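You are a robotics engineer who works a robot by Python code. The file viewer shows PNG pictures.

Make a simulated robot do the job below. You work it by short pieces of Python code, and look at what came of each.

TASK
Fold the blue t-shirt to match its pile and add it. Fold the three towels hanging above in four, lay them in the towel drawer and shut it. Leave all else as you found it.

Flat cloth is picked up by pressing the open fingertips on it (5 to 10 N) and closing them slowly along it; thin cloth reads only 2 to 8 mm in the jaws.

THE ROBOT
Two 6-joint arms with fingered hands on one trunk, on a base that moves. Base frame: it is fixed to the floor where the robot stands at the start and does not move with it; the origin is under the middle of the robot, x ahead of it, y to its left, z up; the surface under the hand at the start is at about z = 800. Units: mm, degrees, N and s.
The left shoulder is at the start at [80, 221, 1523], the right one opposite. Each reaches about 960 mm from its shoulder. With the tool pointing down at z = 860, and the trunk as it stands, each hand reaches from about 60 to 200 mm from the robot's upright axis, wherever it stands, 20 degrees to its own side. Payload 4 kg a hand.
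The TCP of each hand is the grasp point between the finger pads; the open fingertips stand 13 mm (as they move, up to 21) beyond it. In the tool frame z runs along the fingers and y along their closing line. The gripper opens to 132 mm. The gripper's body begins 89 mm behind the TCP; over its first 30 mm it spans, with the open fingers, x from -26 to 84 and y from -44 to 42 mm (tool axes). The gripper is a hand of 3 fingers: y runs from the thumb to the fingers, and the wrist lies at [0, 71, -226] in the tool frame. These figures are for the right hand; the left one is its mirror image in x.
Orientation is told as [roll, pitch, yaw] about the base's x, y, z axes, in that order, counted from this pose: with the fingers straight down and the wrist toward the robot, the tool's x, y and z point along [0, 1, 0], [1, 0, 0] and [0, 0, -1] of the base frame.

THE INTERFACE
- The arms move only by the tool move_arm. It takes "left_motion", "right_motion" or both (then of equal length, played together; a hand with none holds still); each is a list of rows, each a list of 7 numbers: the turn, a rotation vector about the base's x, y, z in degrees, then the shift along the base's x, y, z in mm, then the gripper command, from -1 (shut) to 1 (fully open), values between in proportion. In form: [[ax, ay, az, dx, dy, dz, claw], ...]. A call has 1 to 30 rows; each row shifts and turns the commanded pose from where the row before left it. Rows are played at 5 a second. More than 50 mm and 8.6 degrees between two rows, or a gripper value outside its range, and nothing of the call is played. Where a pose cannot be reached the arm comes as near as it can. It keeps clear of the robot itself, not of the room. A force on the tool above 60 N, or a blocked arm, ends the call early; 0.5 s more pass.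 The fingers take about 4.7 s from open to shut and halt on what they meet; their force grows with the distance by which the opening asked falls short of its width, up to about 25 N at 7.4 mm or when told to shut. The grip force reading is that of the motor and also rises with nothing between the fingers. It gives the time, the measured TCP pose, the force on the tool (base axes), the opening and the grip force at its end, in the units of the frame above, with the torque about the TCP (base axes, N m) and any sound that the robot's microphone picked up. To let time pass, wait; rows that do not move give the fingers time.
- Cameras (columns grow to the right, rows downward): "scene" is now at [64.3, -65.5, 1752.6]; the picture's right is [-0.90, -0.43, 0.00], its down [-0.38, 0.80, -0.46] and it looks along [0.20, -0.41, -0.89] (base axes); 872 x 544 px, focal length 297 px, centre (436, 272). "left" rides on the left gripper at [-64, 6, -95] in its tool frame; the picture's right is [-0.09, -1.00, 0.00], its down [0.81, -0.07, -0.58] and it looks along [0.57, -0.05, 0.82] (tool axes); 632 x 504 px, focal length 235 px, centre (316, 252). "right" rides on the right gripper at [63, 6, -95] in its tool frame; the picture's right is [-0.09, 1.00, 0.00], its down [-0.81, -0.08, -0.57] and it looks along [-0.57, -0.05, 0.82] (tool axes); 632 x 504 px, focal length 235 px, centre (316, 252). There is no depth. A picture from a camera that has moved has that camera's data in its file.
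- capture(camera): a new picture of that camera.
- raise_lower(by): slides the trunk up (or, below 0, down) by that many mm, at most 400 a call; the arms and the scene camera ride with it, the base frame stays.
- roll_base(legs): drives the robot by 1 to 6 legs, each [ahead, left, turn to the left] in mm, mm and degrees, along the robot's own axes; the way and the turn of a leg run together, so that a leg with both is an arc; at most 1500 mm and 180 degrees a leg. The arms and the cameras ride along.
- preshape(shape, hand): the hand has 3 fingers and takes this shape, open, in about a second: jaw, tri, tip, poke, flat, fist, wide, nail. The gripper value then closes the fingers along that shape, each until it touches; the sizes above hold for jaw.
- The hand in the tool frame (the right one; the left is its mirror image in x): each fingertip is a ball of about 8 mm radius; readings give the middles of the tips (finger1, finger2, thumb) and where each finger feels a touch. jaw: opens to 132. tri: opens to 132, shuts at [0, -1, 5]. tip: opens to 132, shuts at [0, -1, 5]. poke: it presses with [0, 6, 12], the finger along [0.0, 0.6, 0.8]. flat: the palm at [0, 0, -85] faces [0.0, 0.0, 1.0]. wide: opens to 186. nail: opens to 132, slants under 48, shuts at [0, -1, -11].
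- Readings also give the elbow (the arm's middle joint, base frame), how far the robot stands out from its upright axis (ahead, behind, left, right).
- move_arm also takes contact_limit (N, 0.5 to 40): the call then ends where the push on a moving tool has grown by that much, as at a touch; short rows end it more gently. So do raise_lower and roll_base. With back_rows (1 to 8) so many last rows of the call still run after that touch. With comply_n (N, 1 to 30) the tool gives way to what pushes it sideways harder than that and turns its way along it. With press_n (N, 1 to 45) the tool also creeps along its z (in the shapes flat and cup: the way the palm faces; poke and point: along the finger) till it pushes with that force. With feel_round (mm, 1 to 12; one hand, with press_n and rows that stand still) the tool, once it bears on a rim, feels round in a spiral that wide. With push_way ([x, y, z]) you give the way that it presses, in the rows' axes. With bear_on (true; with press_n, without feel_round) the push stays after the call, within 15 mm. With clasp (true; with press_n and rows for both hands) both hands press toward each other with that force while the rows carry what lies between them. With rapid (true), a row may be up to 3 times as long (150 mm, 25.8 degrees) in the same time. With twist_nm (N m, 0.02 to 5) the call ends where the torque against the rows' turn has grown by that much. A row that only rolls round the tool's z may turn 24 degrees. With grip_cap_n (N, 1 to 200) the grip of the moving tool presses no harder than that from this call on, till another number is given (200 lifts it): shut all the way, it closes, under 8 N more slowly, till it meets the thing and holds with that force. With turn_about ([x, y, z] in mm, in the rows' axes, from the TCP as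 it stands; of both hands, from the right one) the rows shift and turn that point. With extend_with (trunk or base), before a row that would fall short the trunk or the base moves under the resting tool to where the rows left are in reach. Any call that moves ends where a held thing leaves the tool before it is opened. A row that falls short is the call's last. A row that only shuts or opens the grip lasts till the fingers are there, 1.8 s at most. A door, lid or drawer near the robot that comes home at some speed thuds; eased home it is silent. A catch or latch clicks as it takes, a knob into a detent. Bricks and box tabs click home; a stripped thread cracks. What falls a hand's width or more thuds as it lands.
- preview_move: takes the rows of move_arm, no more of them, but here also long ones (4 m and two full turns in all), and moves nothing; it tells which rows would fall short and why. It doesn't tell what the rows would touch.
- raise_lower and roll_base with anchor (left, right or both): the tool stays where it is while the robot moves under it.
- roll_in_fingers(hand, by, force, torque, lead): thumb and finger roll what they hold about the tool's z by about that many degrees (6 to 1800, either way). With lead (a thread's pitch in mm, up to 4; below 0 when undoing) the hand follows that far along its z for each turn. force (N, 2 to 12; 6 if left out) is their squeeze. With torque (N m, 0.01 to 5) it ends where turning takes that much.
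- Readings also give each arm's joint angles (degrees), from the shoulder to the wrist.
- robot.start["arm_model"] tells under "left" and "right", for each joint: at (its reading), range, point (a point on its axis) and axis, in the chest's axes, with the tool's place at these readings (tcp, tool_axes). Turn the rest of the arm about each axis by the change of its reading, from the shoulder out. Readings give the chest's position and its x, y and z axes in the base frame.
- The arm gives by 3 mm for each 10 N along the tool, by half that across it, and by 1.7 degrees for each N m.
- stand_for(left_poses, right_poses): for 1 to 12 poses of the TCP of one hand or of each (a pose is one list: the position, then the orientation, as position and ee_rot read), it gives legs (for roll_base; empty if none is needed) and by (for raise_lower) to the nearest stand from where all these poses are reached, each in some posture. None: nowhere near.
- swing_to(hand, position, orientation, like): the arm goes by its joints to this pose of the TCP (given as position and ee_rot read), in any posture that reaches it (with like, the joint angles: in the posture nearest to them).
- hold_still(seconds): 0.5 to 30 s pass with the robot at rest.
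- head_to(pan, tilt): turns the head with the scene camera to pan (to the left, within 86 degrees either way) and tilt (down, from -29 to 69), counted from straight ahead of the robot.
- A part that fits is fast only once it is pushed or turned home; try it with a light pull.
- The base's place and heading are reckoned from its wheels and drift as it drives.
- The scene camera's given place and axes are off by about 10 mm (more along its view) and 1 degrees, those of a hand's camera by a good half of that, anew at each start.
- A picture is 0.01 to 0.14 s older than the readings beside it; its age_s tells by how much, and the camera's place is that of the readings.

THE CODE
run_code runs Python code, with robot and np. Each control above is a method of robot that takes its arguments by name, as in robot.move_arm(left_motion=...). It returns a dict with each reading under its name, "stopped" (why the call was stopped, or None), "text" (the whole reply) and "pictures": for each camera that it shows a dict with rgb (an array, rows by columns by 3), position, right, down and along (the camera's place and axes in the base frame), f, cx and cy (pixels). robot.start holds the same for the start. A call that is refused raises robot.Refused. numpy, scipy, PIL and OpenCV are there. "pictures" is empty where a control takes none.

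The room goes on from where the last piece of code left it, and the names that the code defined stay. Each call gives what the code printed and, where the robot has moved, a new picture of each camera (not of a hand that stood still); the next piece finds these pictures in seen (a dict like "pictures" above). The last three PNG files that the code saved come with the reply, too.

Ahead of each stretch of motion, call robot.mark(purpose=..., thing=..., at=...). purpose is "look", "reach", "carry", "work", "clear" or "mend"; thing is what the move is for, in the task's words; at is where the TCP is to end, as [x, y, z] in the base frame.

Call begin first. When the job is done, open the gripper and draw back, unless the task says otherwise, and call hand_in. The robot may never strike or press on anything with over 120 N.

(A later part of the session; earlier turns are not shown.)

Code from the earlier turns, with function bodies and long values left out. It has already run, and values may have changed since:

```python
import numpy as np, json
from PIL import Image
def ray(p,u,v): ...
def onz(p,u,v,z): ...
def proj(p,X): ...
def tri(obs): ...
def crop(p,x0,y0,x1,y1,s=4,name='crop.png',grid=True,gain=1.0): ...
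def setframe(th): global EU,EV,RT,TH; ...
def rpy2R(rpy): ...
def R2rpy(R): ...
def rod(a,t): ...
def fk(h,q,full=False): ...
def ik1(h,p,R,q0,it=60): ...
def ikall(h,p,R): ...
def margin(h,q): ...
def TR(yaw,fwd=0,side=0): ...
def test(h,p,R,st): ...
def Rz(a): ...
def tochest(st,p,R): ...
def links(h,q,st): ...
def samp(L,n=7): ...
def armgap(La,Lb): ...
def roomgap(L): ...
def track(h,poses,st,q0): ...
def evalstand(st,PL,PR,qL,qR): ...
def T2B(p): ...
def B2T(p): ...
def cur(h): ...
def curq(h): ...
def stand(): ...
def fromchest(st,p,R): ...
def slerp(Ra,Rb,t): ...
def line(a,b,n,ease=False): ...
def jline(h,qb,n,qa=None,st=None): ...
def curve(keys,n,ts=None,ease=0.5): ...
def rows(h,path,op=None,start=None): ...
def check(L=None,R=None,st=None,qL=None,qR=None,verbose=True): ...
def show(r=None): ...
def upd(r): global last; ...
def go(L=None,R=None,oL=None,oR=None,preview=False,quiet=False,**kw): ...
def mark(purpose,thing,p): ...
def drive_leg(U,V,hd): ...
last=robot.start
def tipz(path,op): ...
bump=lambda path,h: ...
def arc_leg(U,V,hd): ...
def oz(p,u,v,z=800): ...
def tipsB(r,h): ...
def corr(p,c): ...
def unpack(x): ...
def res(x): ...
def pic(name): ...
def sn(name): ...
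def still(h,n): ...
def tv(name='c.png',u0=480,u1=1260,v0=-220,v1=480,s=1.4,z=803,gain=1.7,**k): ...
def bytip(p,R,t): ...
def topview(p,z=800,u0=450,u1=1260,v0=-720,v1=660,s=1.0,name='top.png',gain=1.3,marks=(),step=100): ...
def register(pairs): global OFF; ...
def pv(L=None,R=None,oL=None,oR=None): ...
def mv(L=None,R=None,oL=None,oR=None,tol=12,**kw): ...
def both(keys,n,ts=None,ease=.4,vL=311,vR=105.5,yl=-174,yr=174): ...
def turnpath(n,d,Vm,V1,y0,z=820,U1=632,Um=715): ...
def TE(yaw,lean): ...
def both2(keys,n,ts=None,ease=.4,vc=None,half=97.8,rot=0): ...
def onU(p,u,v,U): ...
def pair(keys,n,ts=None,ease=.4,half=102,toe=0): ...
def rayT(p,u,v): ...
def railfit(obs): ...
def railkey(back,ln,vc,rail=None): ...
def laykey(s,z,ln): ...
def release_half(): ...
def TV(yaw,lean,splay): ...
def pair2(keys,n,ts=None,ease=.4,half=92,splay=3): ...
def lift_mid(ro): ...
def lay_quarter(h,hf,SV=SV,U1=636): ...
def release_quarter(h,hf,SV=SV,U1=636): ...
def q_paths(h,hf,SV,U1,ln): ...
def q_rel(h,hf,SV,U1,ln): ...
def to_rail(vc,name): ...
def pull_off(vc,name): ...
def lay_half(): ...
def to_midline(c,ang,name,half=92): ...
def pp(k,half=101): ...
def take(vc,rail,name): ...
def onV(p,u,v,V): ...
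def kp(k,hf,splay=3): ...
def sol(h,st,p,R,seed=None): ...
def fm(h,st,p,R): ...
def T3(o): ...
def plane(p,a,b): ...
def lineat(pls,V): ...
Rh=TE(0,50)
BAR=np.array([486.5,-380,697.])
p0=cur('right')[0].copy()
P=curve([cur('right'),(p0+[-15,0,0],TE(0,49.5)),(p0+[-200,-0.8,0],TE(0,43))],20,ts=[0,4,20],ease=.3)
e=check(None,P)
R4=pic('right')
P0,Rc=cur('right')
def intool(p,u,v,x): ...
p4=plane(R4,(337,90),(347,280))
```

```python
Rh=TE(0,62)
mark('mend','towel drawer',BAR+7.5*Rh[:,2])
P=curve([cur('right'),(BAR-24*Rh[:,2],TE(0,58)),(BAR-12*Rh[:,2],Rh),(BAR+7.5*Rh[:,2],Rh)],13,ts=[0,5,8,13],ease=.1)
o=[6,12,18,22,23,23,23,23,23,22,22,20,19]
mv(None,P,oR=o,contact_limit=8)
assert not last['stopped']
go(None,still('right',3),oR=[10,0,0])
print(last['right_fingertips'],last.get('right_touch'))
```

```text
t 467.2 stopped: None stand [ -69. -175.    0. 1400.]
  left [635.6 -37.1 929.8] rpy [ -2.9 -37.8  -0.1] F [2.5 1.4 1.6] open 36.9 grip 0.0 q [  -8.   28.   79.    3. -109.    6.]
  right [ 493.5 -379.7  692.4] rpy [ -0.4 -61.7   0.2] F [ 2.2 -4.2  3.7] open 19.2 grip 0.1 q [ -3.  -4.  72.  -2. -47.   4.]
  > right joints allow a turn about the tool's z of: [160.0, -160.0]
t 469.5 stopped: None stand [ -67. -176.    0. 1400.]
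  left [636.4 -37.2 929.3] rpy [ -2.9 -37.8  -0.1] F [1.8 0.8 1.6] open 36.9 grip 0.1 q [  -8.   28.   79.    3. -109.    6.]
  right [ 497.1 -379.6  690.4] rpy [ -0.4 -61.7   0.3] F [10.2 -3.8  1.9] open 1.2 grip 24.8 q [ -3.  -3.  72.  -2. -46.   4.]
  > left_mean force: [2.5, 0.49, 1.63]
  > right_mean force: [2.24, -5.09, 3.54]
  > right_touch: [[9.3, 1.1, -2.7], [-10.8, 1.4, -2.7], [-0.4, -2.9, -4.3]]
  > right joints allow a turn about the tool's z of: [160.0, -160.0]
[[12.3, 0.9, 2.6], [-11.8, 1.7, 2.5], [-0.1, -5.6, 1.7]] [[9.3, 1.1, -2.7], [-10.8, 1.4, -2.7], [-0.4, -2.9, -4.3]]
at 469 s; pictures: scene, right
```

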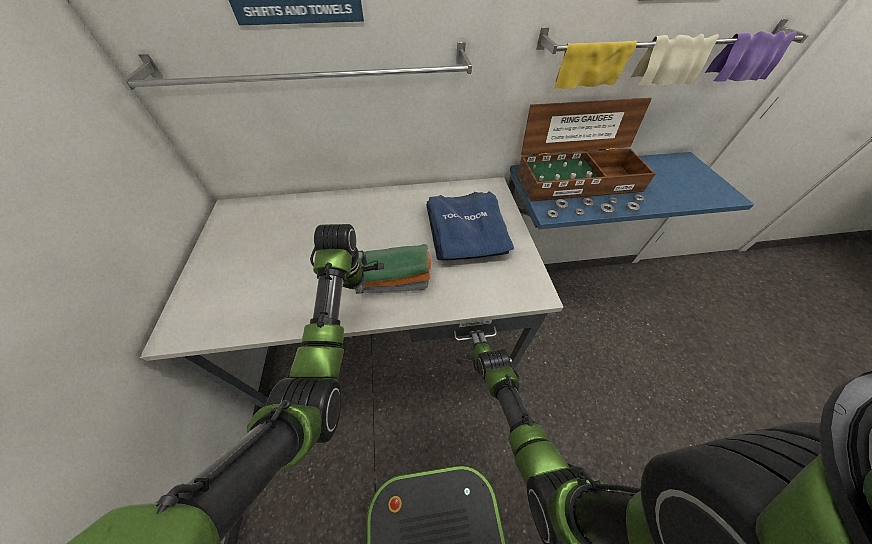

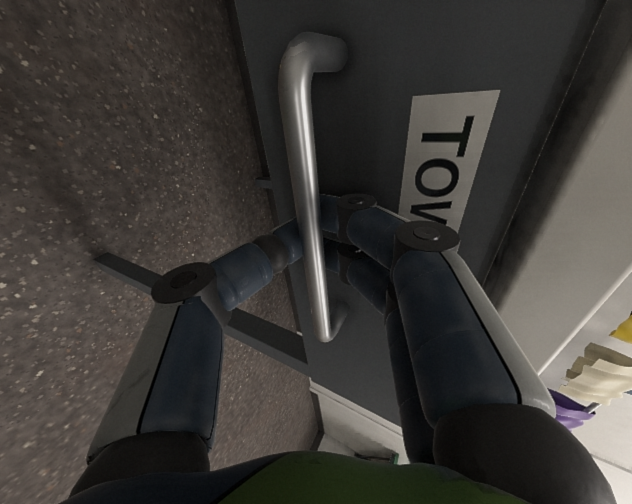

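```python
mark('work','towel drawer',(170,-381,692))
p0=np.array([494,-379.8,691.5])
P=curve([cur('right'),(p0+[-45,-.2,0],TE(0,61))],11,ease=0)
mv(None,P,oR=0,contact_limit=38)
print(last['right_fingertips'],last.get('right_touch'));print(last['text'][-400:])
```

```text
t 472.1 stopped: None stand [ -67. -175.    0. 1400.]
  left [636.3 -37.3 929.3] rpy [ -2.9 -37.8  -0.1] F [1.8 0.6 1.9] open 36.9 grip 0.1 q [  -8.   28.   79.    3. -109.    6.]
  right [ 449.6 -379.7  690.6] rpy [  0.8 -61.1  -0.8] F [12.  -3.2 -1.3] open 0.6 grip 25.0 q [ -3. -10.  79.  -1. -47.   4.]
  > right_touch: [[10.6, 0.9, -2.7], [-10.1, 0.1, -2.4], [-0.1, -2.5, -3.8]]
  > right joints allow a turn about the tool's z of: [160.0, -170.0]
[[12.3, 0.9, 2.6], [-11.8, 1.7, 2.5], [-0.1, -5.6, 1.7]] [[10.6, 0.9, -2.7], [-10.1, 0.1, -2.4], [-0.1, -2.5, -3.8]]
 3.9]
right_elbow: [-150.0, -377.0, 1024.0]
right joints allow a turn about the tool's z of: [160.0, -170.0]
trunk travel left (down, up): [-653.0, 187.0]
robot x, y, heading: [-127.4, -147.9, -18.8]
stands out: [750.0, 290.0, 300.0, 300.0]
chest position: [-121.2, -152.1, 1400.0]
chest axes: [[0.9472, -0.3206, -0.004], [0.3206, 0.9472, 0.0004], [0.0037, -0.0017, 1.0]]
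head pan, tilt: [-7.9, 52.0]
at 472 s; pictures: scene, right
```

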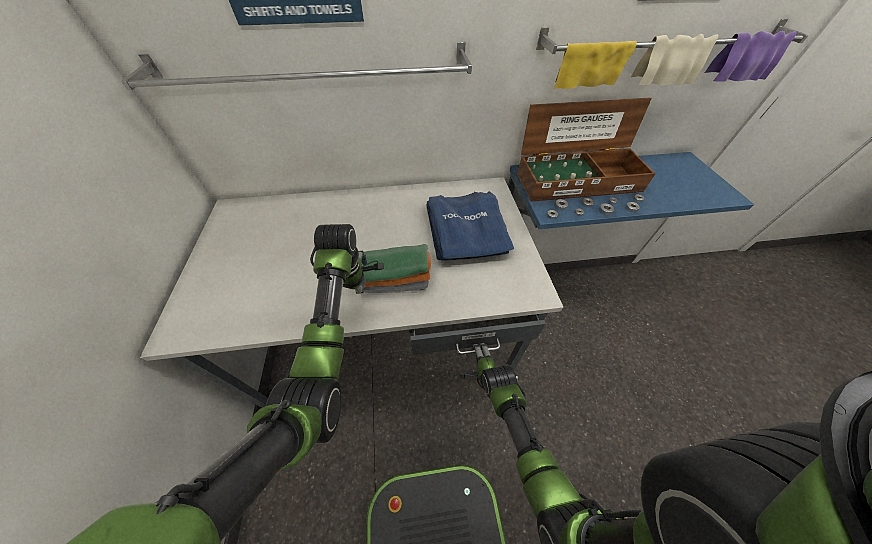

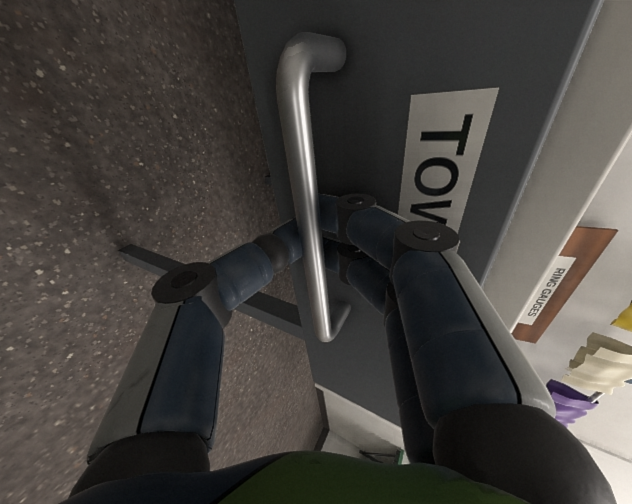

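```python
def hk(U,ln,V=-380.3,z=694.5):
    R_=TE(0,ln);return (np.array([U,V,z])+8.5*R_[:,2],R_)
P=curve([cur('right'),hk(350,55),hk(257,47,-380.8)],16,ts=[0,8,16],ease=.35)
e=check(None,P);assert e['err']<1
mv(None,P,oR=0)
print(last['right_fingertips'],last.get('right_touch'))
p=pic('scene');crop(p,390,290,580,440,5,'a.png',gain=2.2)
```

```text
ikerr 0.2 margins 6 34 armgap 315 wall/towel/table [509. 422. 131.] end [  -8.   28.   78.    3. -109.    6.] [ -6. -32.  99.  -1. -60.   6.] maxdq [np.float64(0.0), np.float64(2.0)]
  right max step 1.2 13.7
t 475.7 stopped: None stand [ -68. -175.    0. 1400.]
  left [636.1 -37.2 929.4] rpy [ -2.9 -37.8  -0.1] F [2.  0.5 1.6] open 36.9 grip 0.2 q [  -8.   28.   79.    3. -109.    6.]
  right [ 264.1 -380.5  688.8] rpy [  0.1 -47.5   0.2] F [11.5 -0.5 -4.3] open 0.3 grip 24.8 q [ -6. -32.  99.  -1. -60.   6.]
  > right_touch: [[8.9, 0.9, -1.8], [-9.4, 1.1, -1.7], [0.1, -3.6, -3.2]]
  > right joints allow a turn about the tool's z of: [30.0, -170.0]
[[12.3, 0.9, 2.6], [-11.8, 1.7, 2.5], [-0.1, -5.6, 1.7]] [[8.9, 0.9, -1.8], [-9.4, 1.1, -1.7], [0.1, -3.6, -3.2]]
at 476 s; pictures: scene, right, a.png
```

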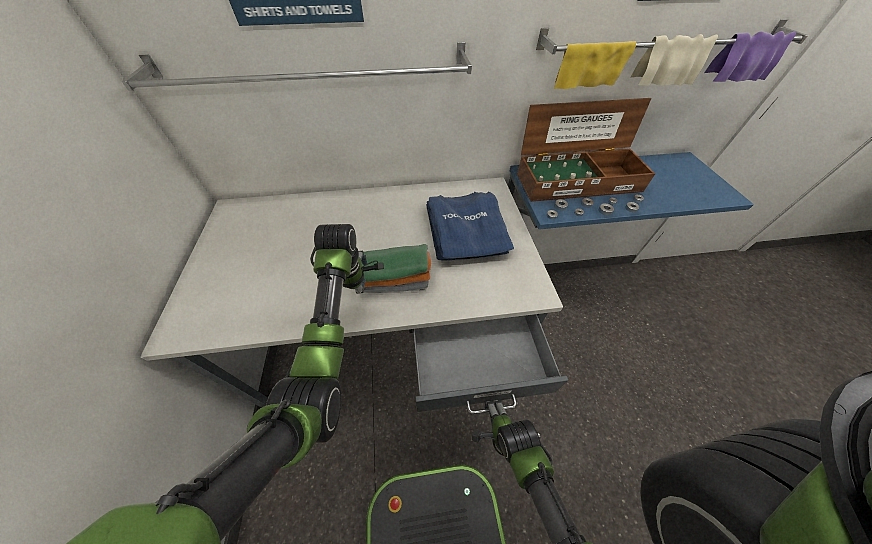

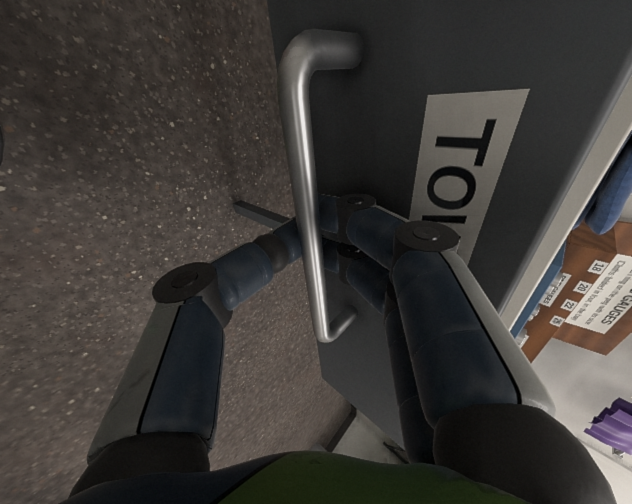

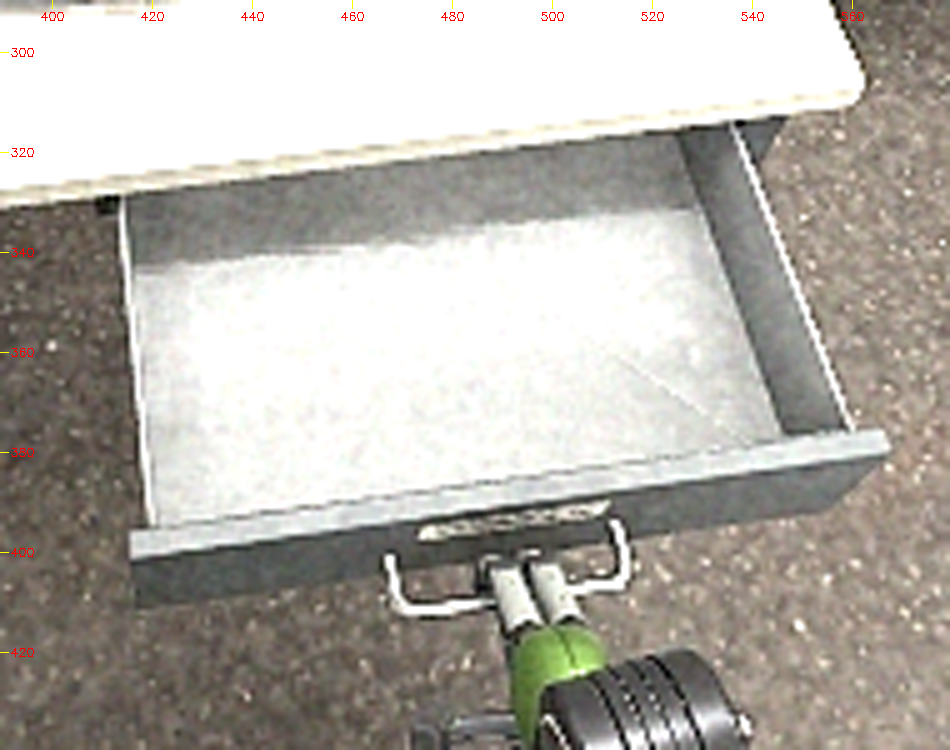

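```python
P=curve([cur('right'),hk(160,37,-381.5,696)],14,ease=.1)
e=check(None,P);assert e['err']<1
mv(None,P,oR=0,contact_limit=12)
print(last['right_fingertips'],last.get('right_touch'))
p=pic('scene');crop(p,390,290,600,470,5,'a.png',gain=2.0)
```

```text
ikerr 0.1 margins 6 25 armgap 317 wall/towel/table [508. 423. 186.] end [  -8.   29.   78.    3. -109.    6.] [ -9. -41. 106.   1. -68.   9.] maxdq [np.float64(0.0), np.float64(1.0)]
  right max step 0.8 7.4
t 480.1 stopped: None stand [ -69. -175.    0. 1400.]
  left [636.2 -37.2 929.3] rpy [ -2.9 -37.8  -0.1] F [2.2 0.3 2.1] open 36.9 grip 0.0 q [  -8.   28.   79.    3. -109.    6.]
  right [ 165.8 -381.3  687.7] rpy [  0.1 -37.2   0.2] F [11.2  3.1 -7.5] open 0.0 grip 24.7 q [-10. -41. 106.   0. -67.  10.]
  > right_touch: [[8.7, 0.1, -1.9], [-9.1, 0.2, -2.3], [0.1, -4.7, -3.4]]
  > right joints allow a turn about the tool's z of: [20.0, -130.0]
[[12.3, 0.9, 2.6], [-11.8, 1.7, 2.5], [-0.1, -5.6, 1.7]] [[8.7, 0.1, -1.9], [-9.1, 0.2, -2.3], [0.1, -4.7, -3.4]]
at 480 s; pictures: scene, right, a.png
```

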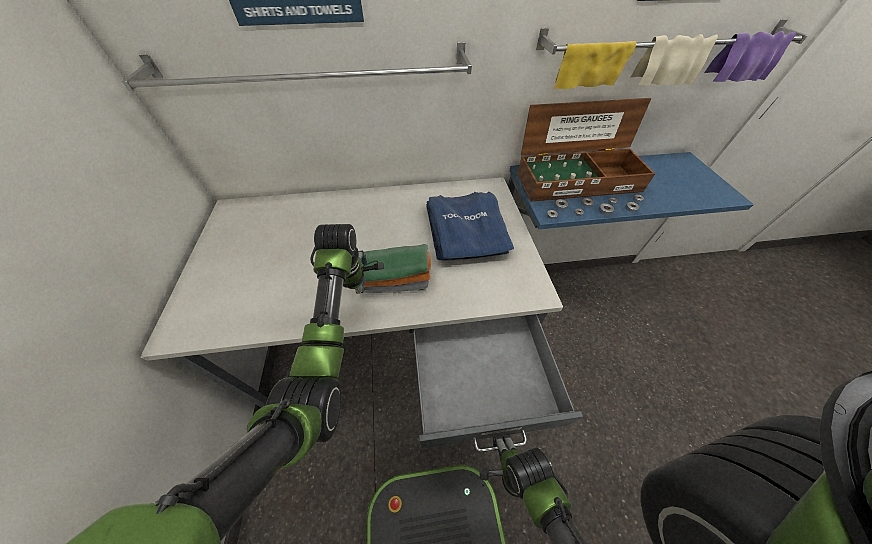

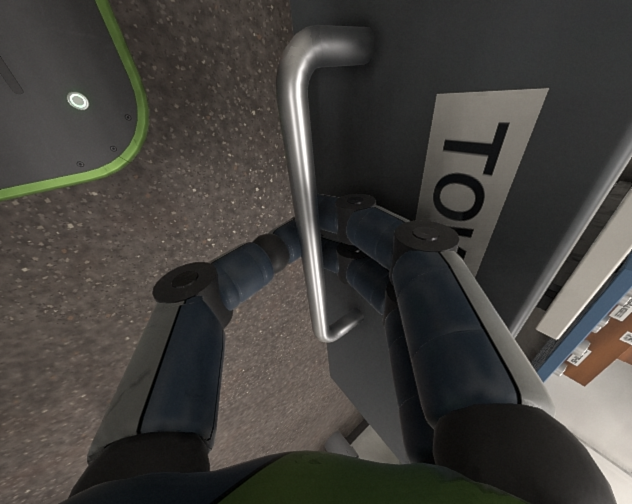

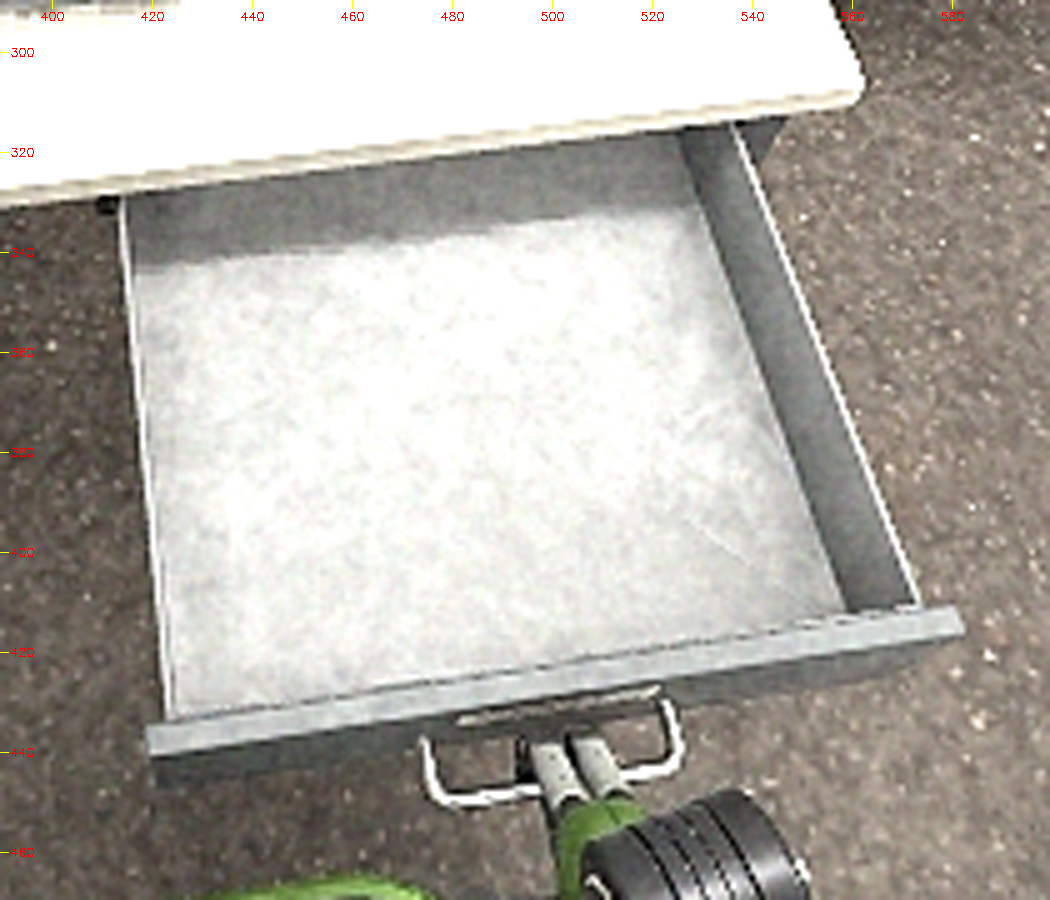

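```python
print('panel outer top',onU(p,419,440.5,190).round(),onU(p,582.5,416,190).round())
print('panel inner top',oz(p,419,435,768).round(),oz(p,580,410.5,768).round())
print('panel bottom',onU(p,421,447,190).round())
for z in (740,750,760): print('right wall top',z,oz(p,536.5,314,z).round(),oz(p,573,410,z).round(),'left',oz(p,414,329,z).round(),oz(p,423.5,433,z).round())
for z in (655,665,675): print('floor line',z,oz(p,525.5,316,z).round(),oz(p,558.5,411.5,z).round(), 'shadow',oz(p,470,337.5,z).round())
print('runner',onU(p,411,330.5,520).round())
crop(p,340,230,450,305,9,'a.png',gain=1.3)
topview(p,850,560,860,-320,60,2.5,'b.png',gain=1.3)
La=pic('left');Image.fromarray(La['rgb']).save('c.png')
```

```text
panel outer top [ 190. -162.  779.] [ 190. -590.  794.]
panel inner top [ 204. -163.  768.] [ 208. -601.  768.]
panel bottom [ 190. -163.  674.]
right wall top 740 [ 527. -597.  740.] [ 217. -596.  740.] left [ 523. -174.  740.] [ 212. -175.  740.]
right wall top 750 [ 522. -593.  750.] [ 215. -591.  750.] left [ 518. -174.  750.] [ 211. -175.  750.]
right wall top 760 [ 517. -588.  760.] [ 213. -587.  760.] left [ 513. -175.  760.] [ 209. -175.  760.]
floor line 655 [ 569. -593.  655.] [ 234. -589.  655.] shadow [ 509. -369.  655.]
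floor line 665 [ 564. -588.  665.] [ 232. -585.  665.] shadow [ 505. -367.  665.]
floor line 675 [ 559. -584.  675.] [ 230. -581.  675.] shadow [ 500. -365.  675.]
runner [ 520. -164.  738.]
at 480 s; pictures: a.png, b.png, c.png
```

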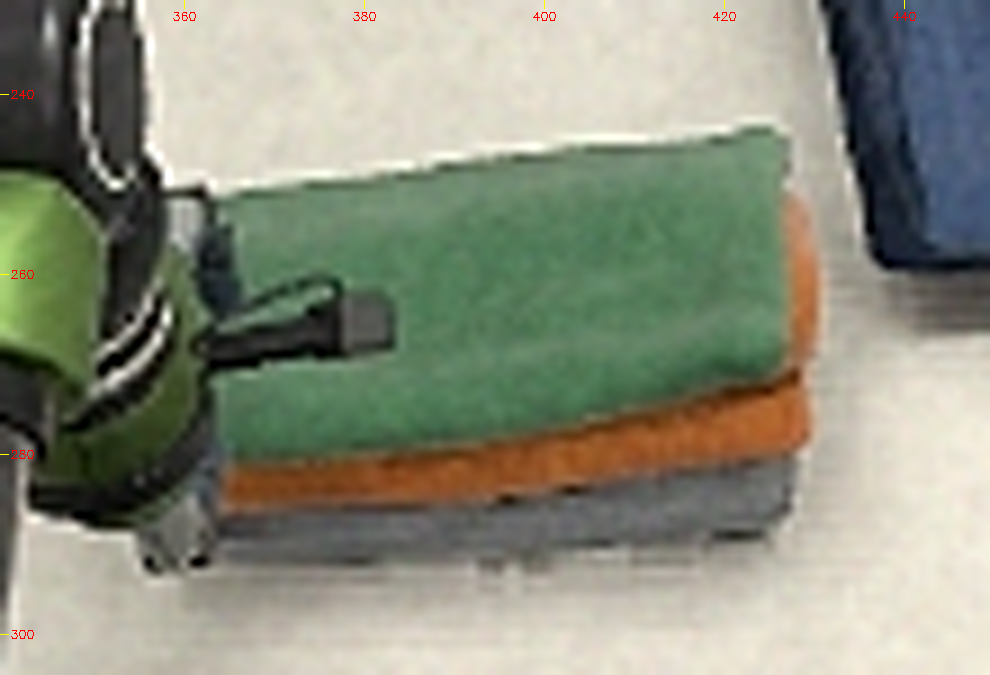

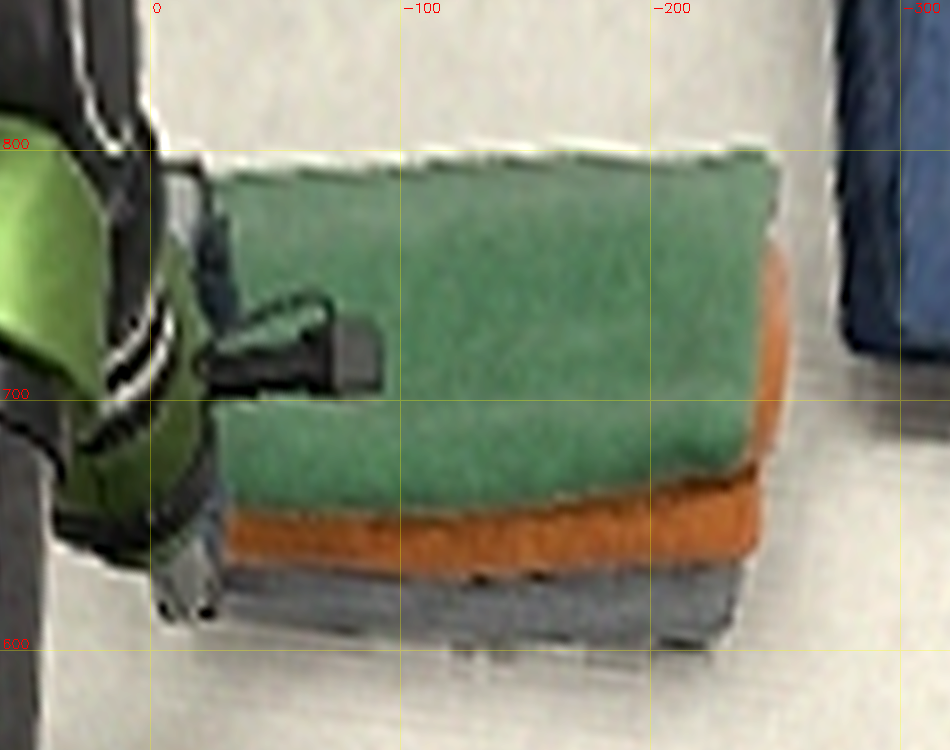

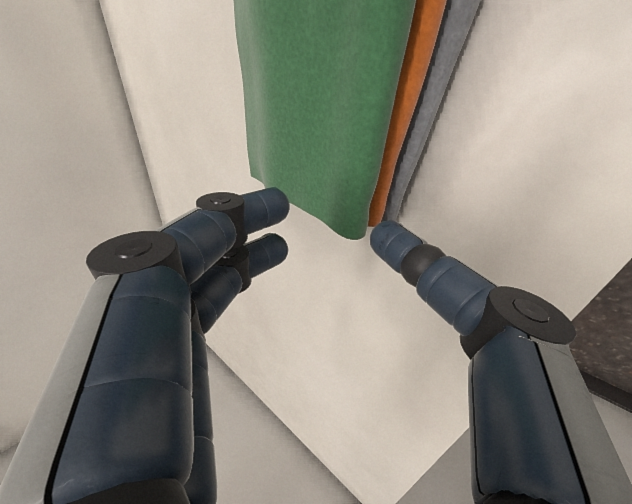

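```python
p0,R0=cur('right');zt=R0[:,2]
base=np.array([164.5,-381.8,689.5])
rel=[(base-d*zt+[du,0,0],R0) for d,du in ((0.5,0),(2,-.5),(5,-1.5),(10,-2),(19,-2))]
PR=rel+curve([rel[-1],(np.array([137,-380,770.]),TE(0,37)),(np.array([175,-365,850.]),TE(2,45)),(np.array([300,-280,875.]),TE(6,64)),(np.array([425,-205,840.]),TE(8,78))],25,ts=[0,5,10,17,25],ease=.15)
oR=[5,10,14,16,17]+list(np.linspace(19,100,25))
PL=curve([cur('left'),(np.array([700,-75,925.]),TR(55,35)),(np.array([728,-95,885.]),TR(90,31)),(np.array([728,-95,862.]),TR(90,30))],30,ts=[0,16,26,30],ease=.3)
e=check(PL,PR);print(e['b'][::3].round());print(e['a'][::3].round())
print(pv(PL,PR,list(np.linspace(37,60,30)),oR))
```

```text
ikerr 0.2 margins 7 12 armgap 202 wall/towel/table [508. 320. 128.] end [ -7.  42.  38.  45. -56.  68.] [-37. -17. 100. -22. -52.  38.] maxdq [np.float64(3.0), np.float64(4.0)]
  left max step 4.0 6.8
  right max step 3.0 26.9
[[ -9. -41. 106.   1. -67.   9.]
 [-10. -43. 108.   1. -68.  10.]
 [-13. -47. 114.   1. -70.  13.]
 [-16. -50. 122.   1. -75.  16.]
 [-22. -53. 131.  -0. -77.  21.]
 [-27. -52. 135.  -3. -77.  25.]
 [-36. -44. 132.  -9. -74.  33.]
 [-39. -35. 125. -14. -70.  35.]
 [-38. -28. 118. -17. -65.  35.]
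 [-38. -21. 108. -20. -58.  37.]]
[[  -8.   29.   77.    4. -108.    9.]
 [  -8.   31.   74.    9. -106.   17.]
 [  -7.   33.   70.   15. -102.   26.]
 [  -7.   35.   67.   21.  -98.   35.]
 [  -7.   36.   63.   26.  -92.   44.]
 [  -7.   37.   61.   31.  -85.   52.]
 [  -7.   39.   56.   35.  -77.   60.]
 [  -7.   40.   50.   39.  -68.   66.]
 [  -7.   40.   46.   43.  -60.   71.]
 [  -7.   41.   42.   44.  -58.   69.]]
(True, 'every row is in reach')
at 480 s; pictures: scene
```

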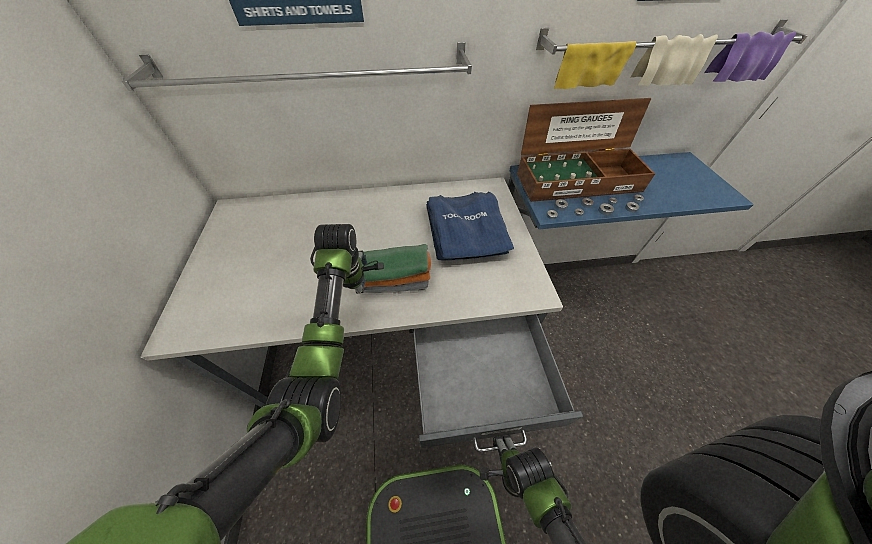

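```python
mark('reach','folded towels',(728,-95,862))
mv(PL,PR,oL=list(np.linspace(37,60,30)),oR=oR)
p=pic('scene');topview(p,850,440,860,-320,60,2.2,'a.png',gain=1.3)
```

```text
t 486.7 stopped: None stand [ -70. -175.    0. 1400.]
  left [728.3 -94.8 864.9] rpy [-30.1  -0.2  89.9] F [1.7 1.2 6.5] open 58.8 grip 0.0 q [ -7.  42.  40.  45. -57.  69.]
  right [ 420.  -205.8  844.5] rpy [ -0.7 -77.7   8.2] F [ 2.  -4.6  4. ] open 101.4 grip 0.0 q [-38. -17. 102. -23. -54.  39.]
  > left joints allow a turn about the tool's z of: [30.0, -60.0]
  > right joints allow a turn about the tool's z of: [120.0, -200.0]
at 487 s; pictures: scene, right, left, a.png
```

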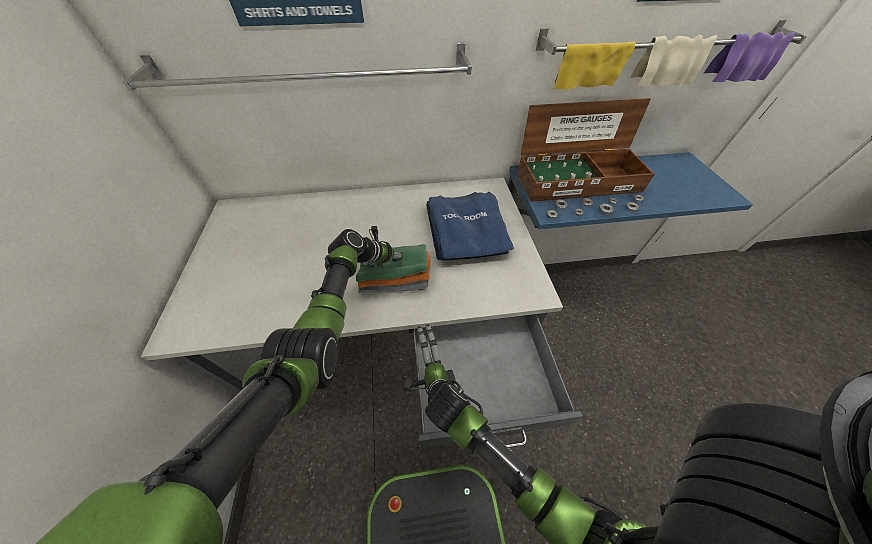

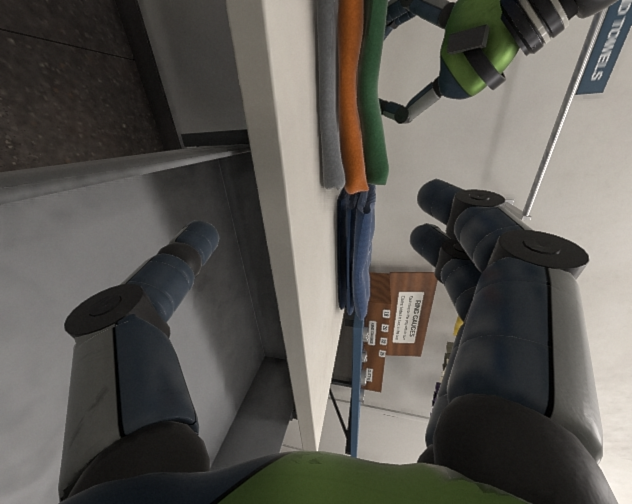

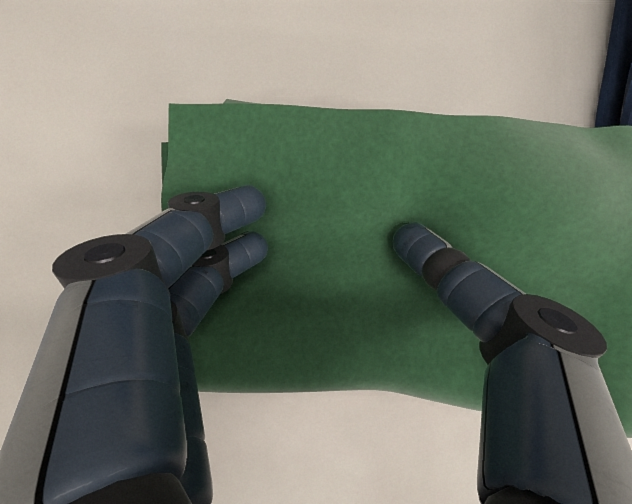

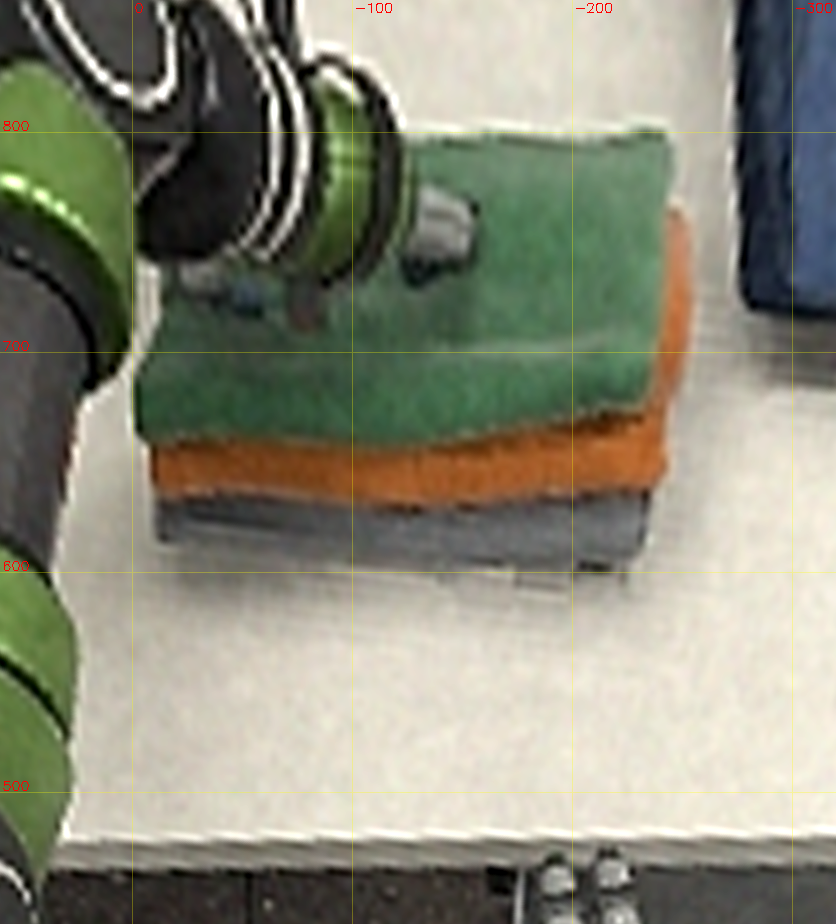

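```python
mark('carry','folded towels',(540,-95,862))
p0,R0=cur('left')
PL=curve([(p0,R0),(p0+[-150,0,0],R0)],16,ease=.5)
mv(PL,None,press_n=6,push_way=[0,0,-1])
p=pic('scene');topview(p,850,440,760,-320,60,2.4,'a.png',gain=1.3)
Image.fromarray(pic('right')['rgb']).save('b.png')
```

```text
t 491.8 stopped: None stand [ -71. -175.    0. 1400.]
  left [578.8 -95.1 864.2] rpy [-30.2  -0.2  89.8] F [3.7 1.  5.8] open 50.4 grip 0.6 q [ -9.  13.  86.  38. -69.  83.]
  right [ 420.2 -205.6  844.4] rpy [ -0.6 -77.6   8.1] F [ 1.9 -4.2  4.1] open 101.4 grip 0.0 q [-38. -17. 102. -23. -54.  39.]
  > left joints allow a turn about the tool's z of: [280.0, -60.0]
at 492 s; pictures: scene, left, a.png, b.png
```

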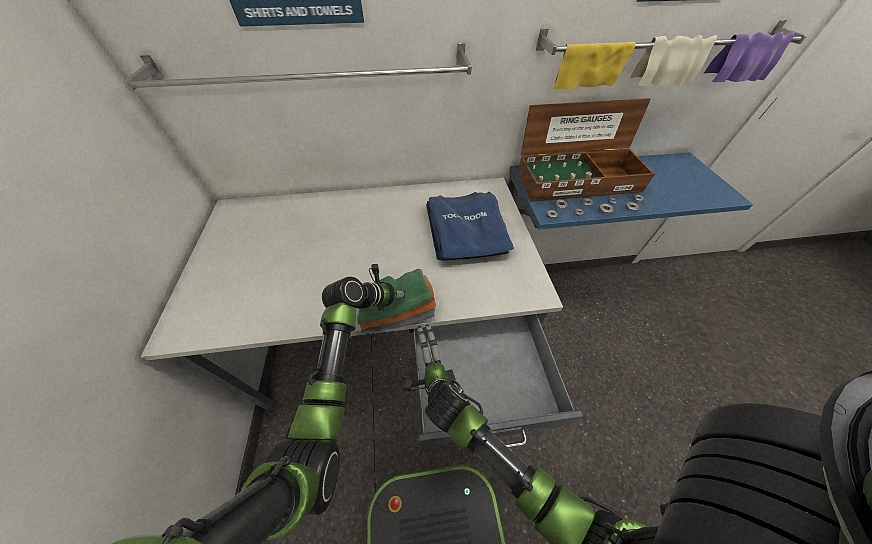

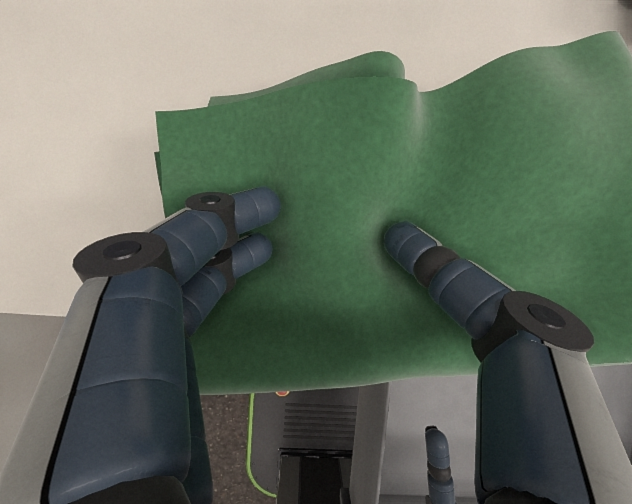

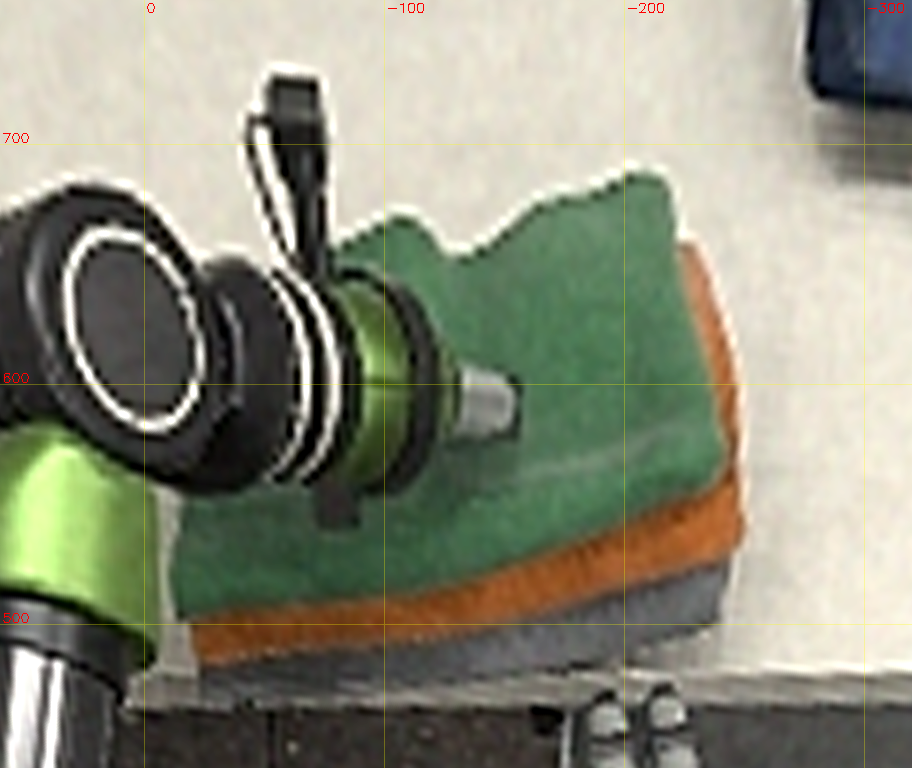

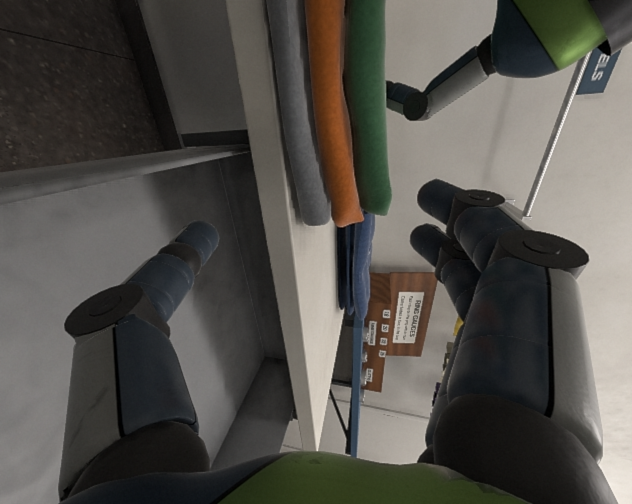

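```python
Rr=TE(10,60)
PR=curve([cur('right'),(np.array([495,-212,835.]),TE(10,62)),(np.array([530,-210,827.]),Rr),(np.array([548,-208,817.]),Rr)],13,ts=[0,7,10.5,13],ease=.3)
e=check(None,PR)
mark('reach','folded towels',(559,-208,802))
mv(None,PR,oR=list(np.linspace(106,132,7))+[132]*6,quiet=True)
Image.fromarray(pic('right')['rgb']).save('a.png')
PR=curve([cur('right'),(np.array([556,-208,808.]),Rr),(np.array([557,-208,792.]),Rr)],8,ease=0)
mv(None,PR,oR=132,contact_limit=4)
print(last['right_fingertips'])
```

```text
ikerr 0.1 margins 47 43 armgap 62 wall/towel/table [508. 469.  60.] end [ -9.  13.  86.  38. -68.  83.] [-22.   5.  84.  -4. -70.  13.] maxdq [np.float64(0.0), np.float64(4.0)]
  right max step 2.6 12.2
t 498.2 stopped: stopped in row 8 (right hand): the force on the tool changed by as much as was asked; the commanded pose now lies on the row's line, as far along as the tool got stand [ -70. -175.    0. 1400.]
  left [578.8 -95.4 865.8] rpy [-30.2  -0.3  89.8] F [2.7 0.2 4.6] open 50.4 grip 0.1 q [ -9.  13.  87.  38. -69.  83.]
  right [ 557.4 -207.5  796. ] rpy [ -0.1 -60.2   9.8] F [ 1.5 -3.7  6.4] open 130.8 grip 0.1 q [-22.   7.  79.  -5. -66.  14.]
  > right joints allow a turn about the tool's z of: [150.0, -180.0]
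  > stopped in row 8 (right hand): the force on the tool changed by as much as was asked; the commanded pose now lies on the row's line, as far along as the tool got
[[12.8, 75.8, 5.0], [-11.9, 74.9, 4.0], [0.1, -74.8, 3.8]]
at 499 s; pictures: scene, right, a.png
```

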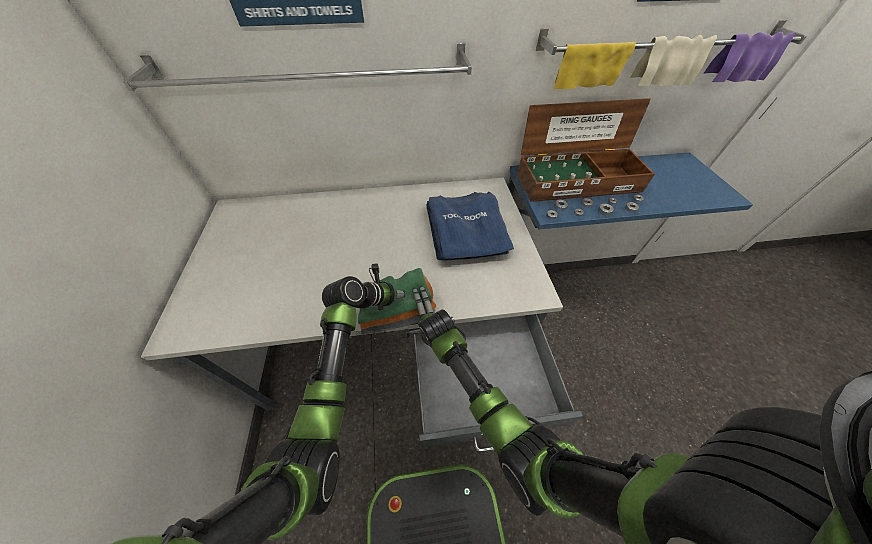

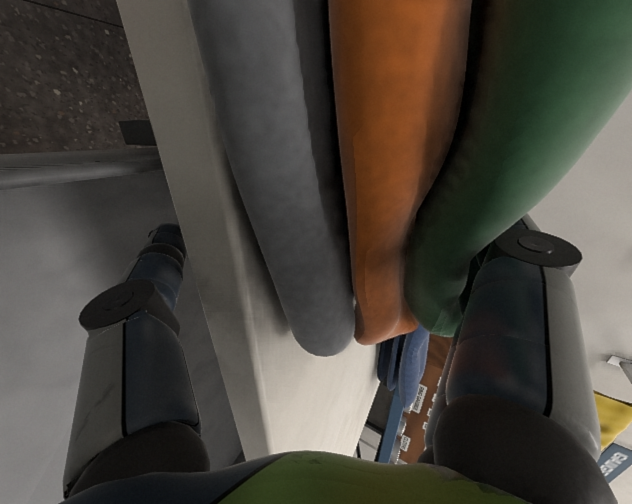

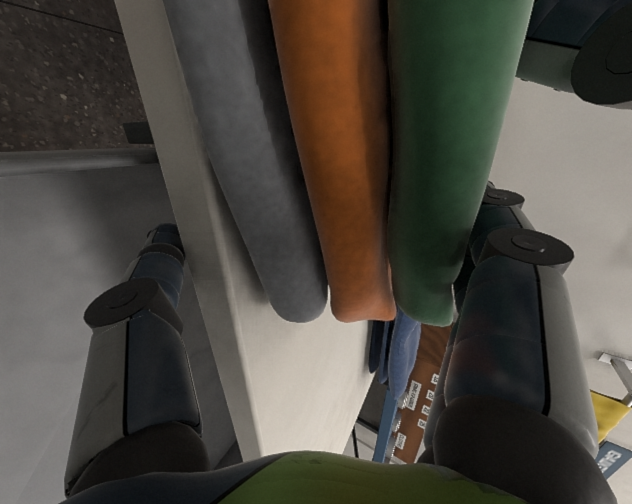

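```python
mark('carry','folded towels',(481,-211,794))
pl,Rl=cur('left');pr,Rr0=cur('right')
PR=curve([(pr,Rr0),(np.array([522,-210,794.]),TE(7,60)),(np.array([482,-211,794.]),TE(5,60))],14,ts=[0,6,14],ease=.3)
PL=curve([(pl,Rl),(pl+[-7,0,-1],Rl),(pl+[-42,0,-1],Rl)],14,ts=[0,6,14],ease=.3)
e=check(PL,PR)
mv(PL,PR,oL=51,oR=132)
p=pic('scene');topview(p,850,400,720,-320,60,2.4,'a.png',gain=1.3)
```

```text
ikerr 0.1 margins 46 46 armgap 71 wall/towel/table [508. 469.  41.] end [-10.   7.  94.  37. -69.  85.] [-28.  -3.  90.  -8. -69.  25.] maxdq [np.float64(1.0), np.float64(1.0)]
  left max step 0.0 5.3
  right max step 0.5 6.3
t 502.2 stopped: None stand [ -71. -175.    0. 1400.]
  left [537.4 -96.1 864.6] rpy [-30.3  -0.2  89.8] F [ 3.6 -0.8  5.4] open 50.4 grip 0.1 q [-10.   6.  95.  37. -69.  85.]
  right [ 482.9 -211.   794.2] rpy [ -0.4 -60.2   5.8] F [ 3.8 -2.6  7.3] open 130.8 grip 0.0 q [-28.  -3.  90.  -9. -69.  25.]
  > left joints allow a turn about the tool's z of: [280.0, -60.0]
  > right joints allow a turn about the tool's z of: [120.0, -200.0]
at 502 s; pictures: scene, right, left, a.png
```

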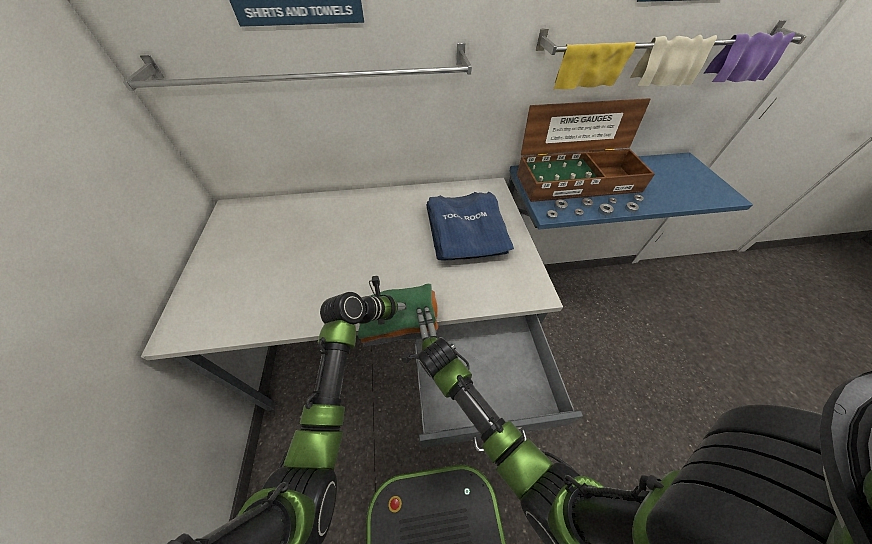

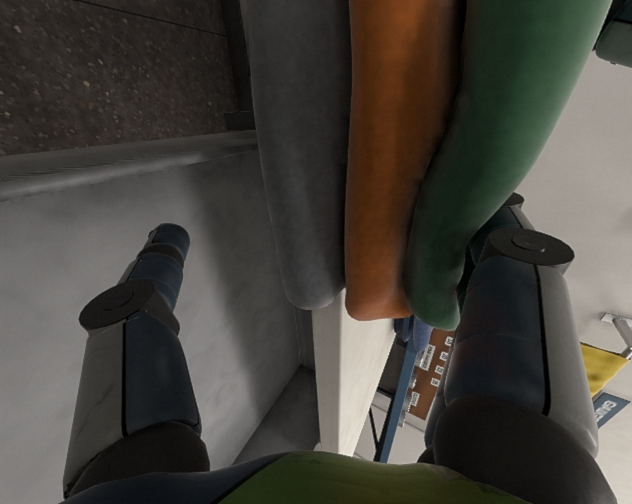

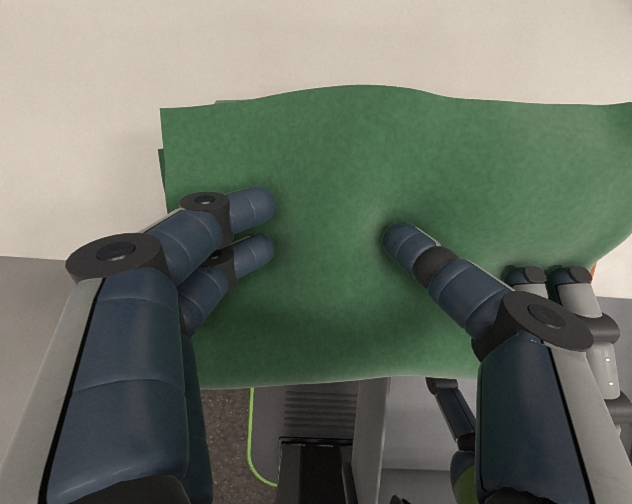

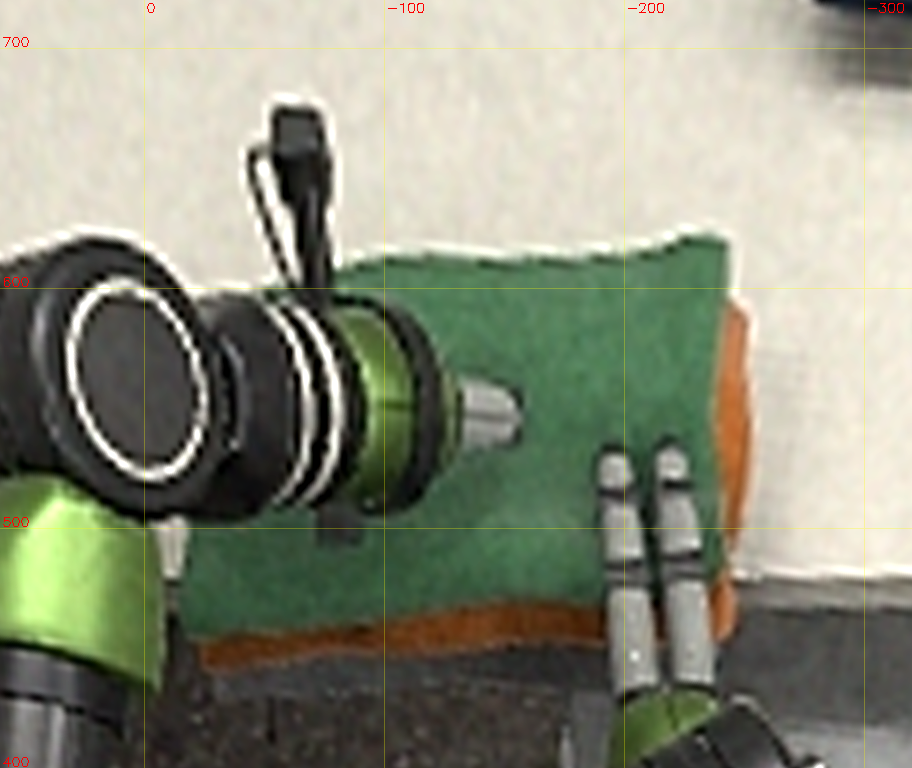

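```python
Ra=pic('right');La=pic('left')
print('cam',B2T(Ra['position']).round())
for nm,uvs in (('grey low',[(242,20),(258,150),(285,290)]),('grey/orange',[(352,20),(348,150),(346,290)]),('orange/green',[(467,20),(442,150),(408,280)]),('green top',[(605,20),(552,150),(470,240)])):
    for U in (458,470): print(nm,U,[onU(Ra,*uv,U).round()[1:].tolist() for uv in uvs])
print('table edge',onU(Ra,346,350,508).round(),oz(Ra,343,400,800).round(),oz(Ra,315,380,775).round(),oz(La,30,257,800).round(),oz(La,615,297,800).round())
print('green fold from left cam',[oz(La,*uv,858).round()[:2] for uv in [(205,389),(330,381),(470,378)]])
```

```text
cam [ 394. -160.  849.]
grey low 458 [[-138.0, 790.0], [-170.0, 789.0], [-229.0, 792.0]]
grey low 470 [[-134.0, 779.0], [-172.0, 777.0], [-242.0, 782.0]]
grey/orange 458 [[-143.0, 821.0], [-169.0, 821.0], [-217.0, 822.0]]
grey/orange 470 [[-140.0, 816.0], [-171.0, 816.0], [-228.0, 817.0]]
orange/green 458 [[-147.0, 844.0], [-168.0, 844.0], [-206.0, 843.0]]
orange/green 470 [[-144.0, 843.0], [-170.0, 844.0], [-214.0, 842.0]]
green top 458 [[-150.0, 863.0], [-168.0, 863.0], [-189.0, 855.0]]
green top 470 [[-148.0, 865.0], [-169.0, 866.0], [-194.0, 856.0]]
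table edge [ 508. -322.  803.] [ 514. -407.  800.] [ 503. -378.  775.] [506. 103. 800.] [ 509. -329.  800.]
green fold from left cam [array([458., -42.]), array([ 466., -103.]), array([ 471., -175.])]
at 502 s; pictures: none, as the robot has not moved
```

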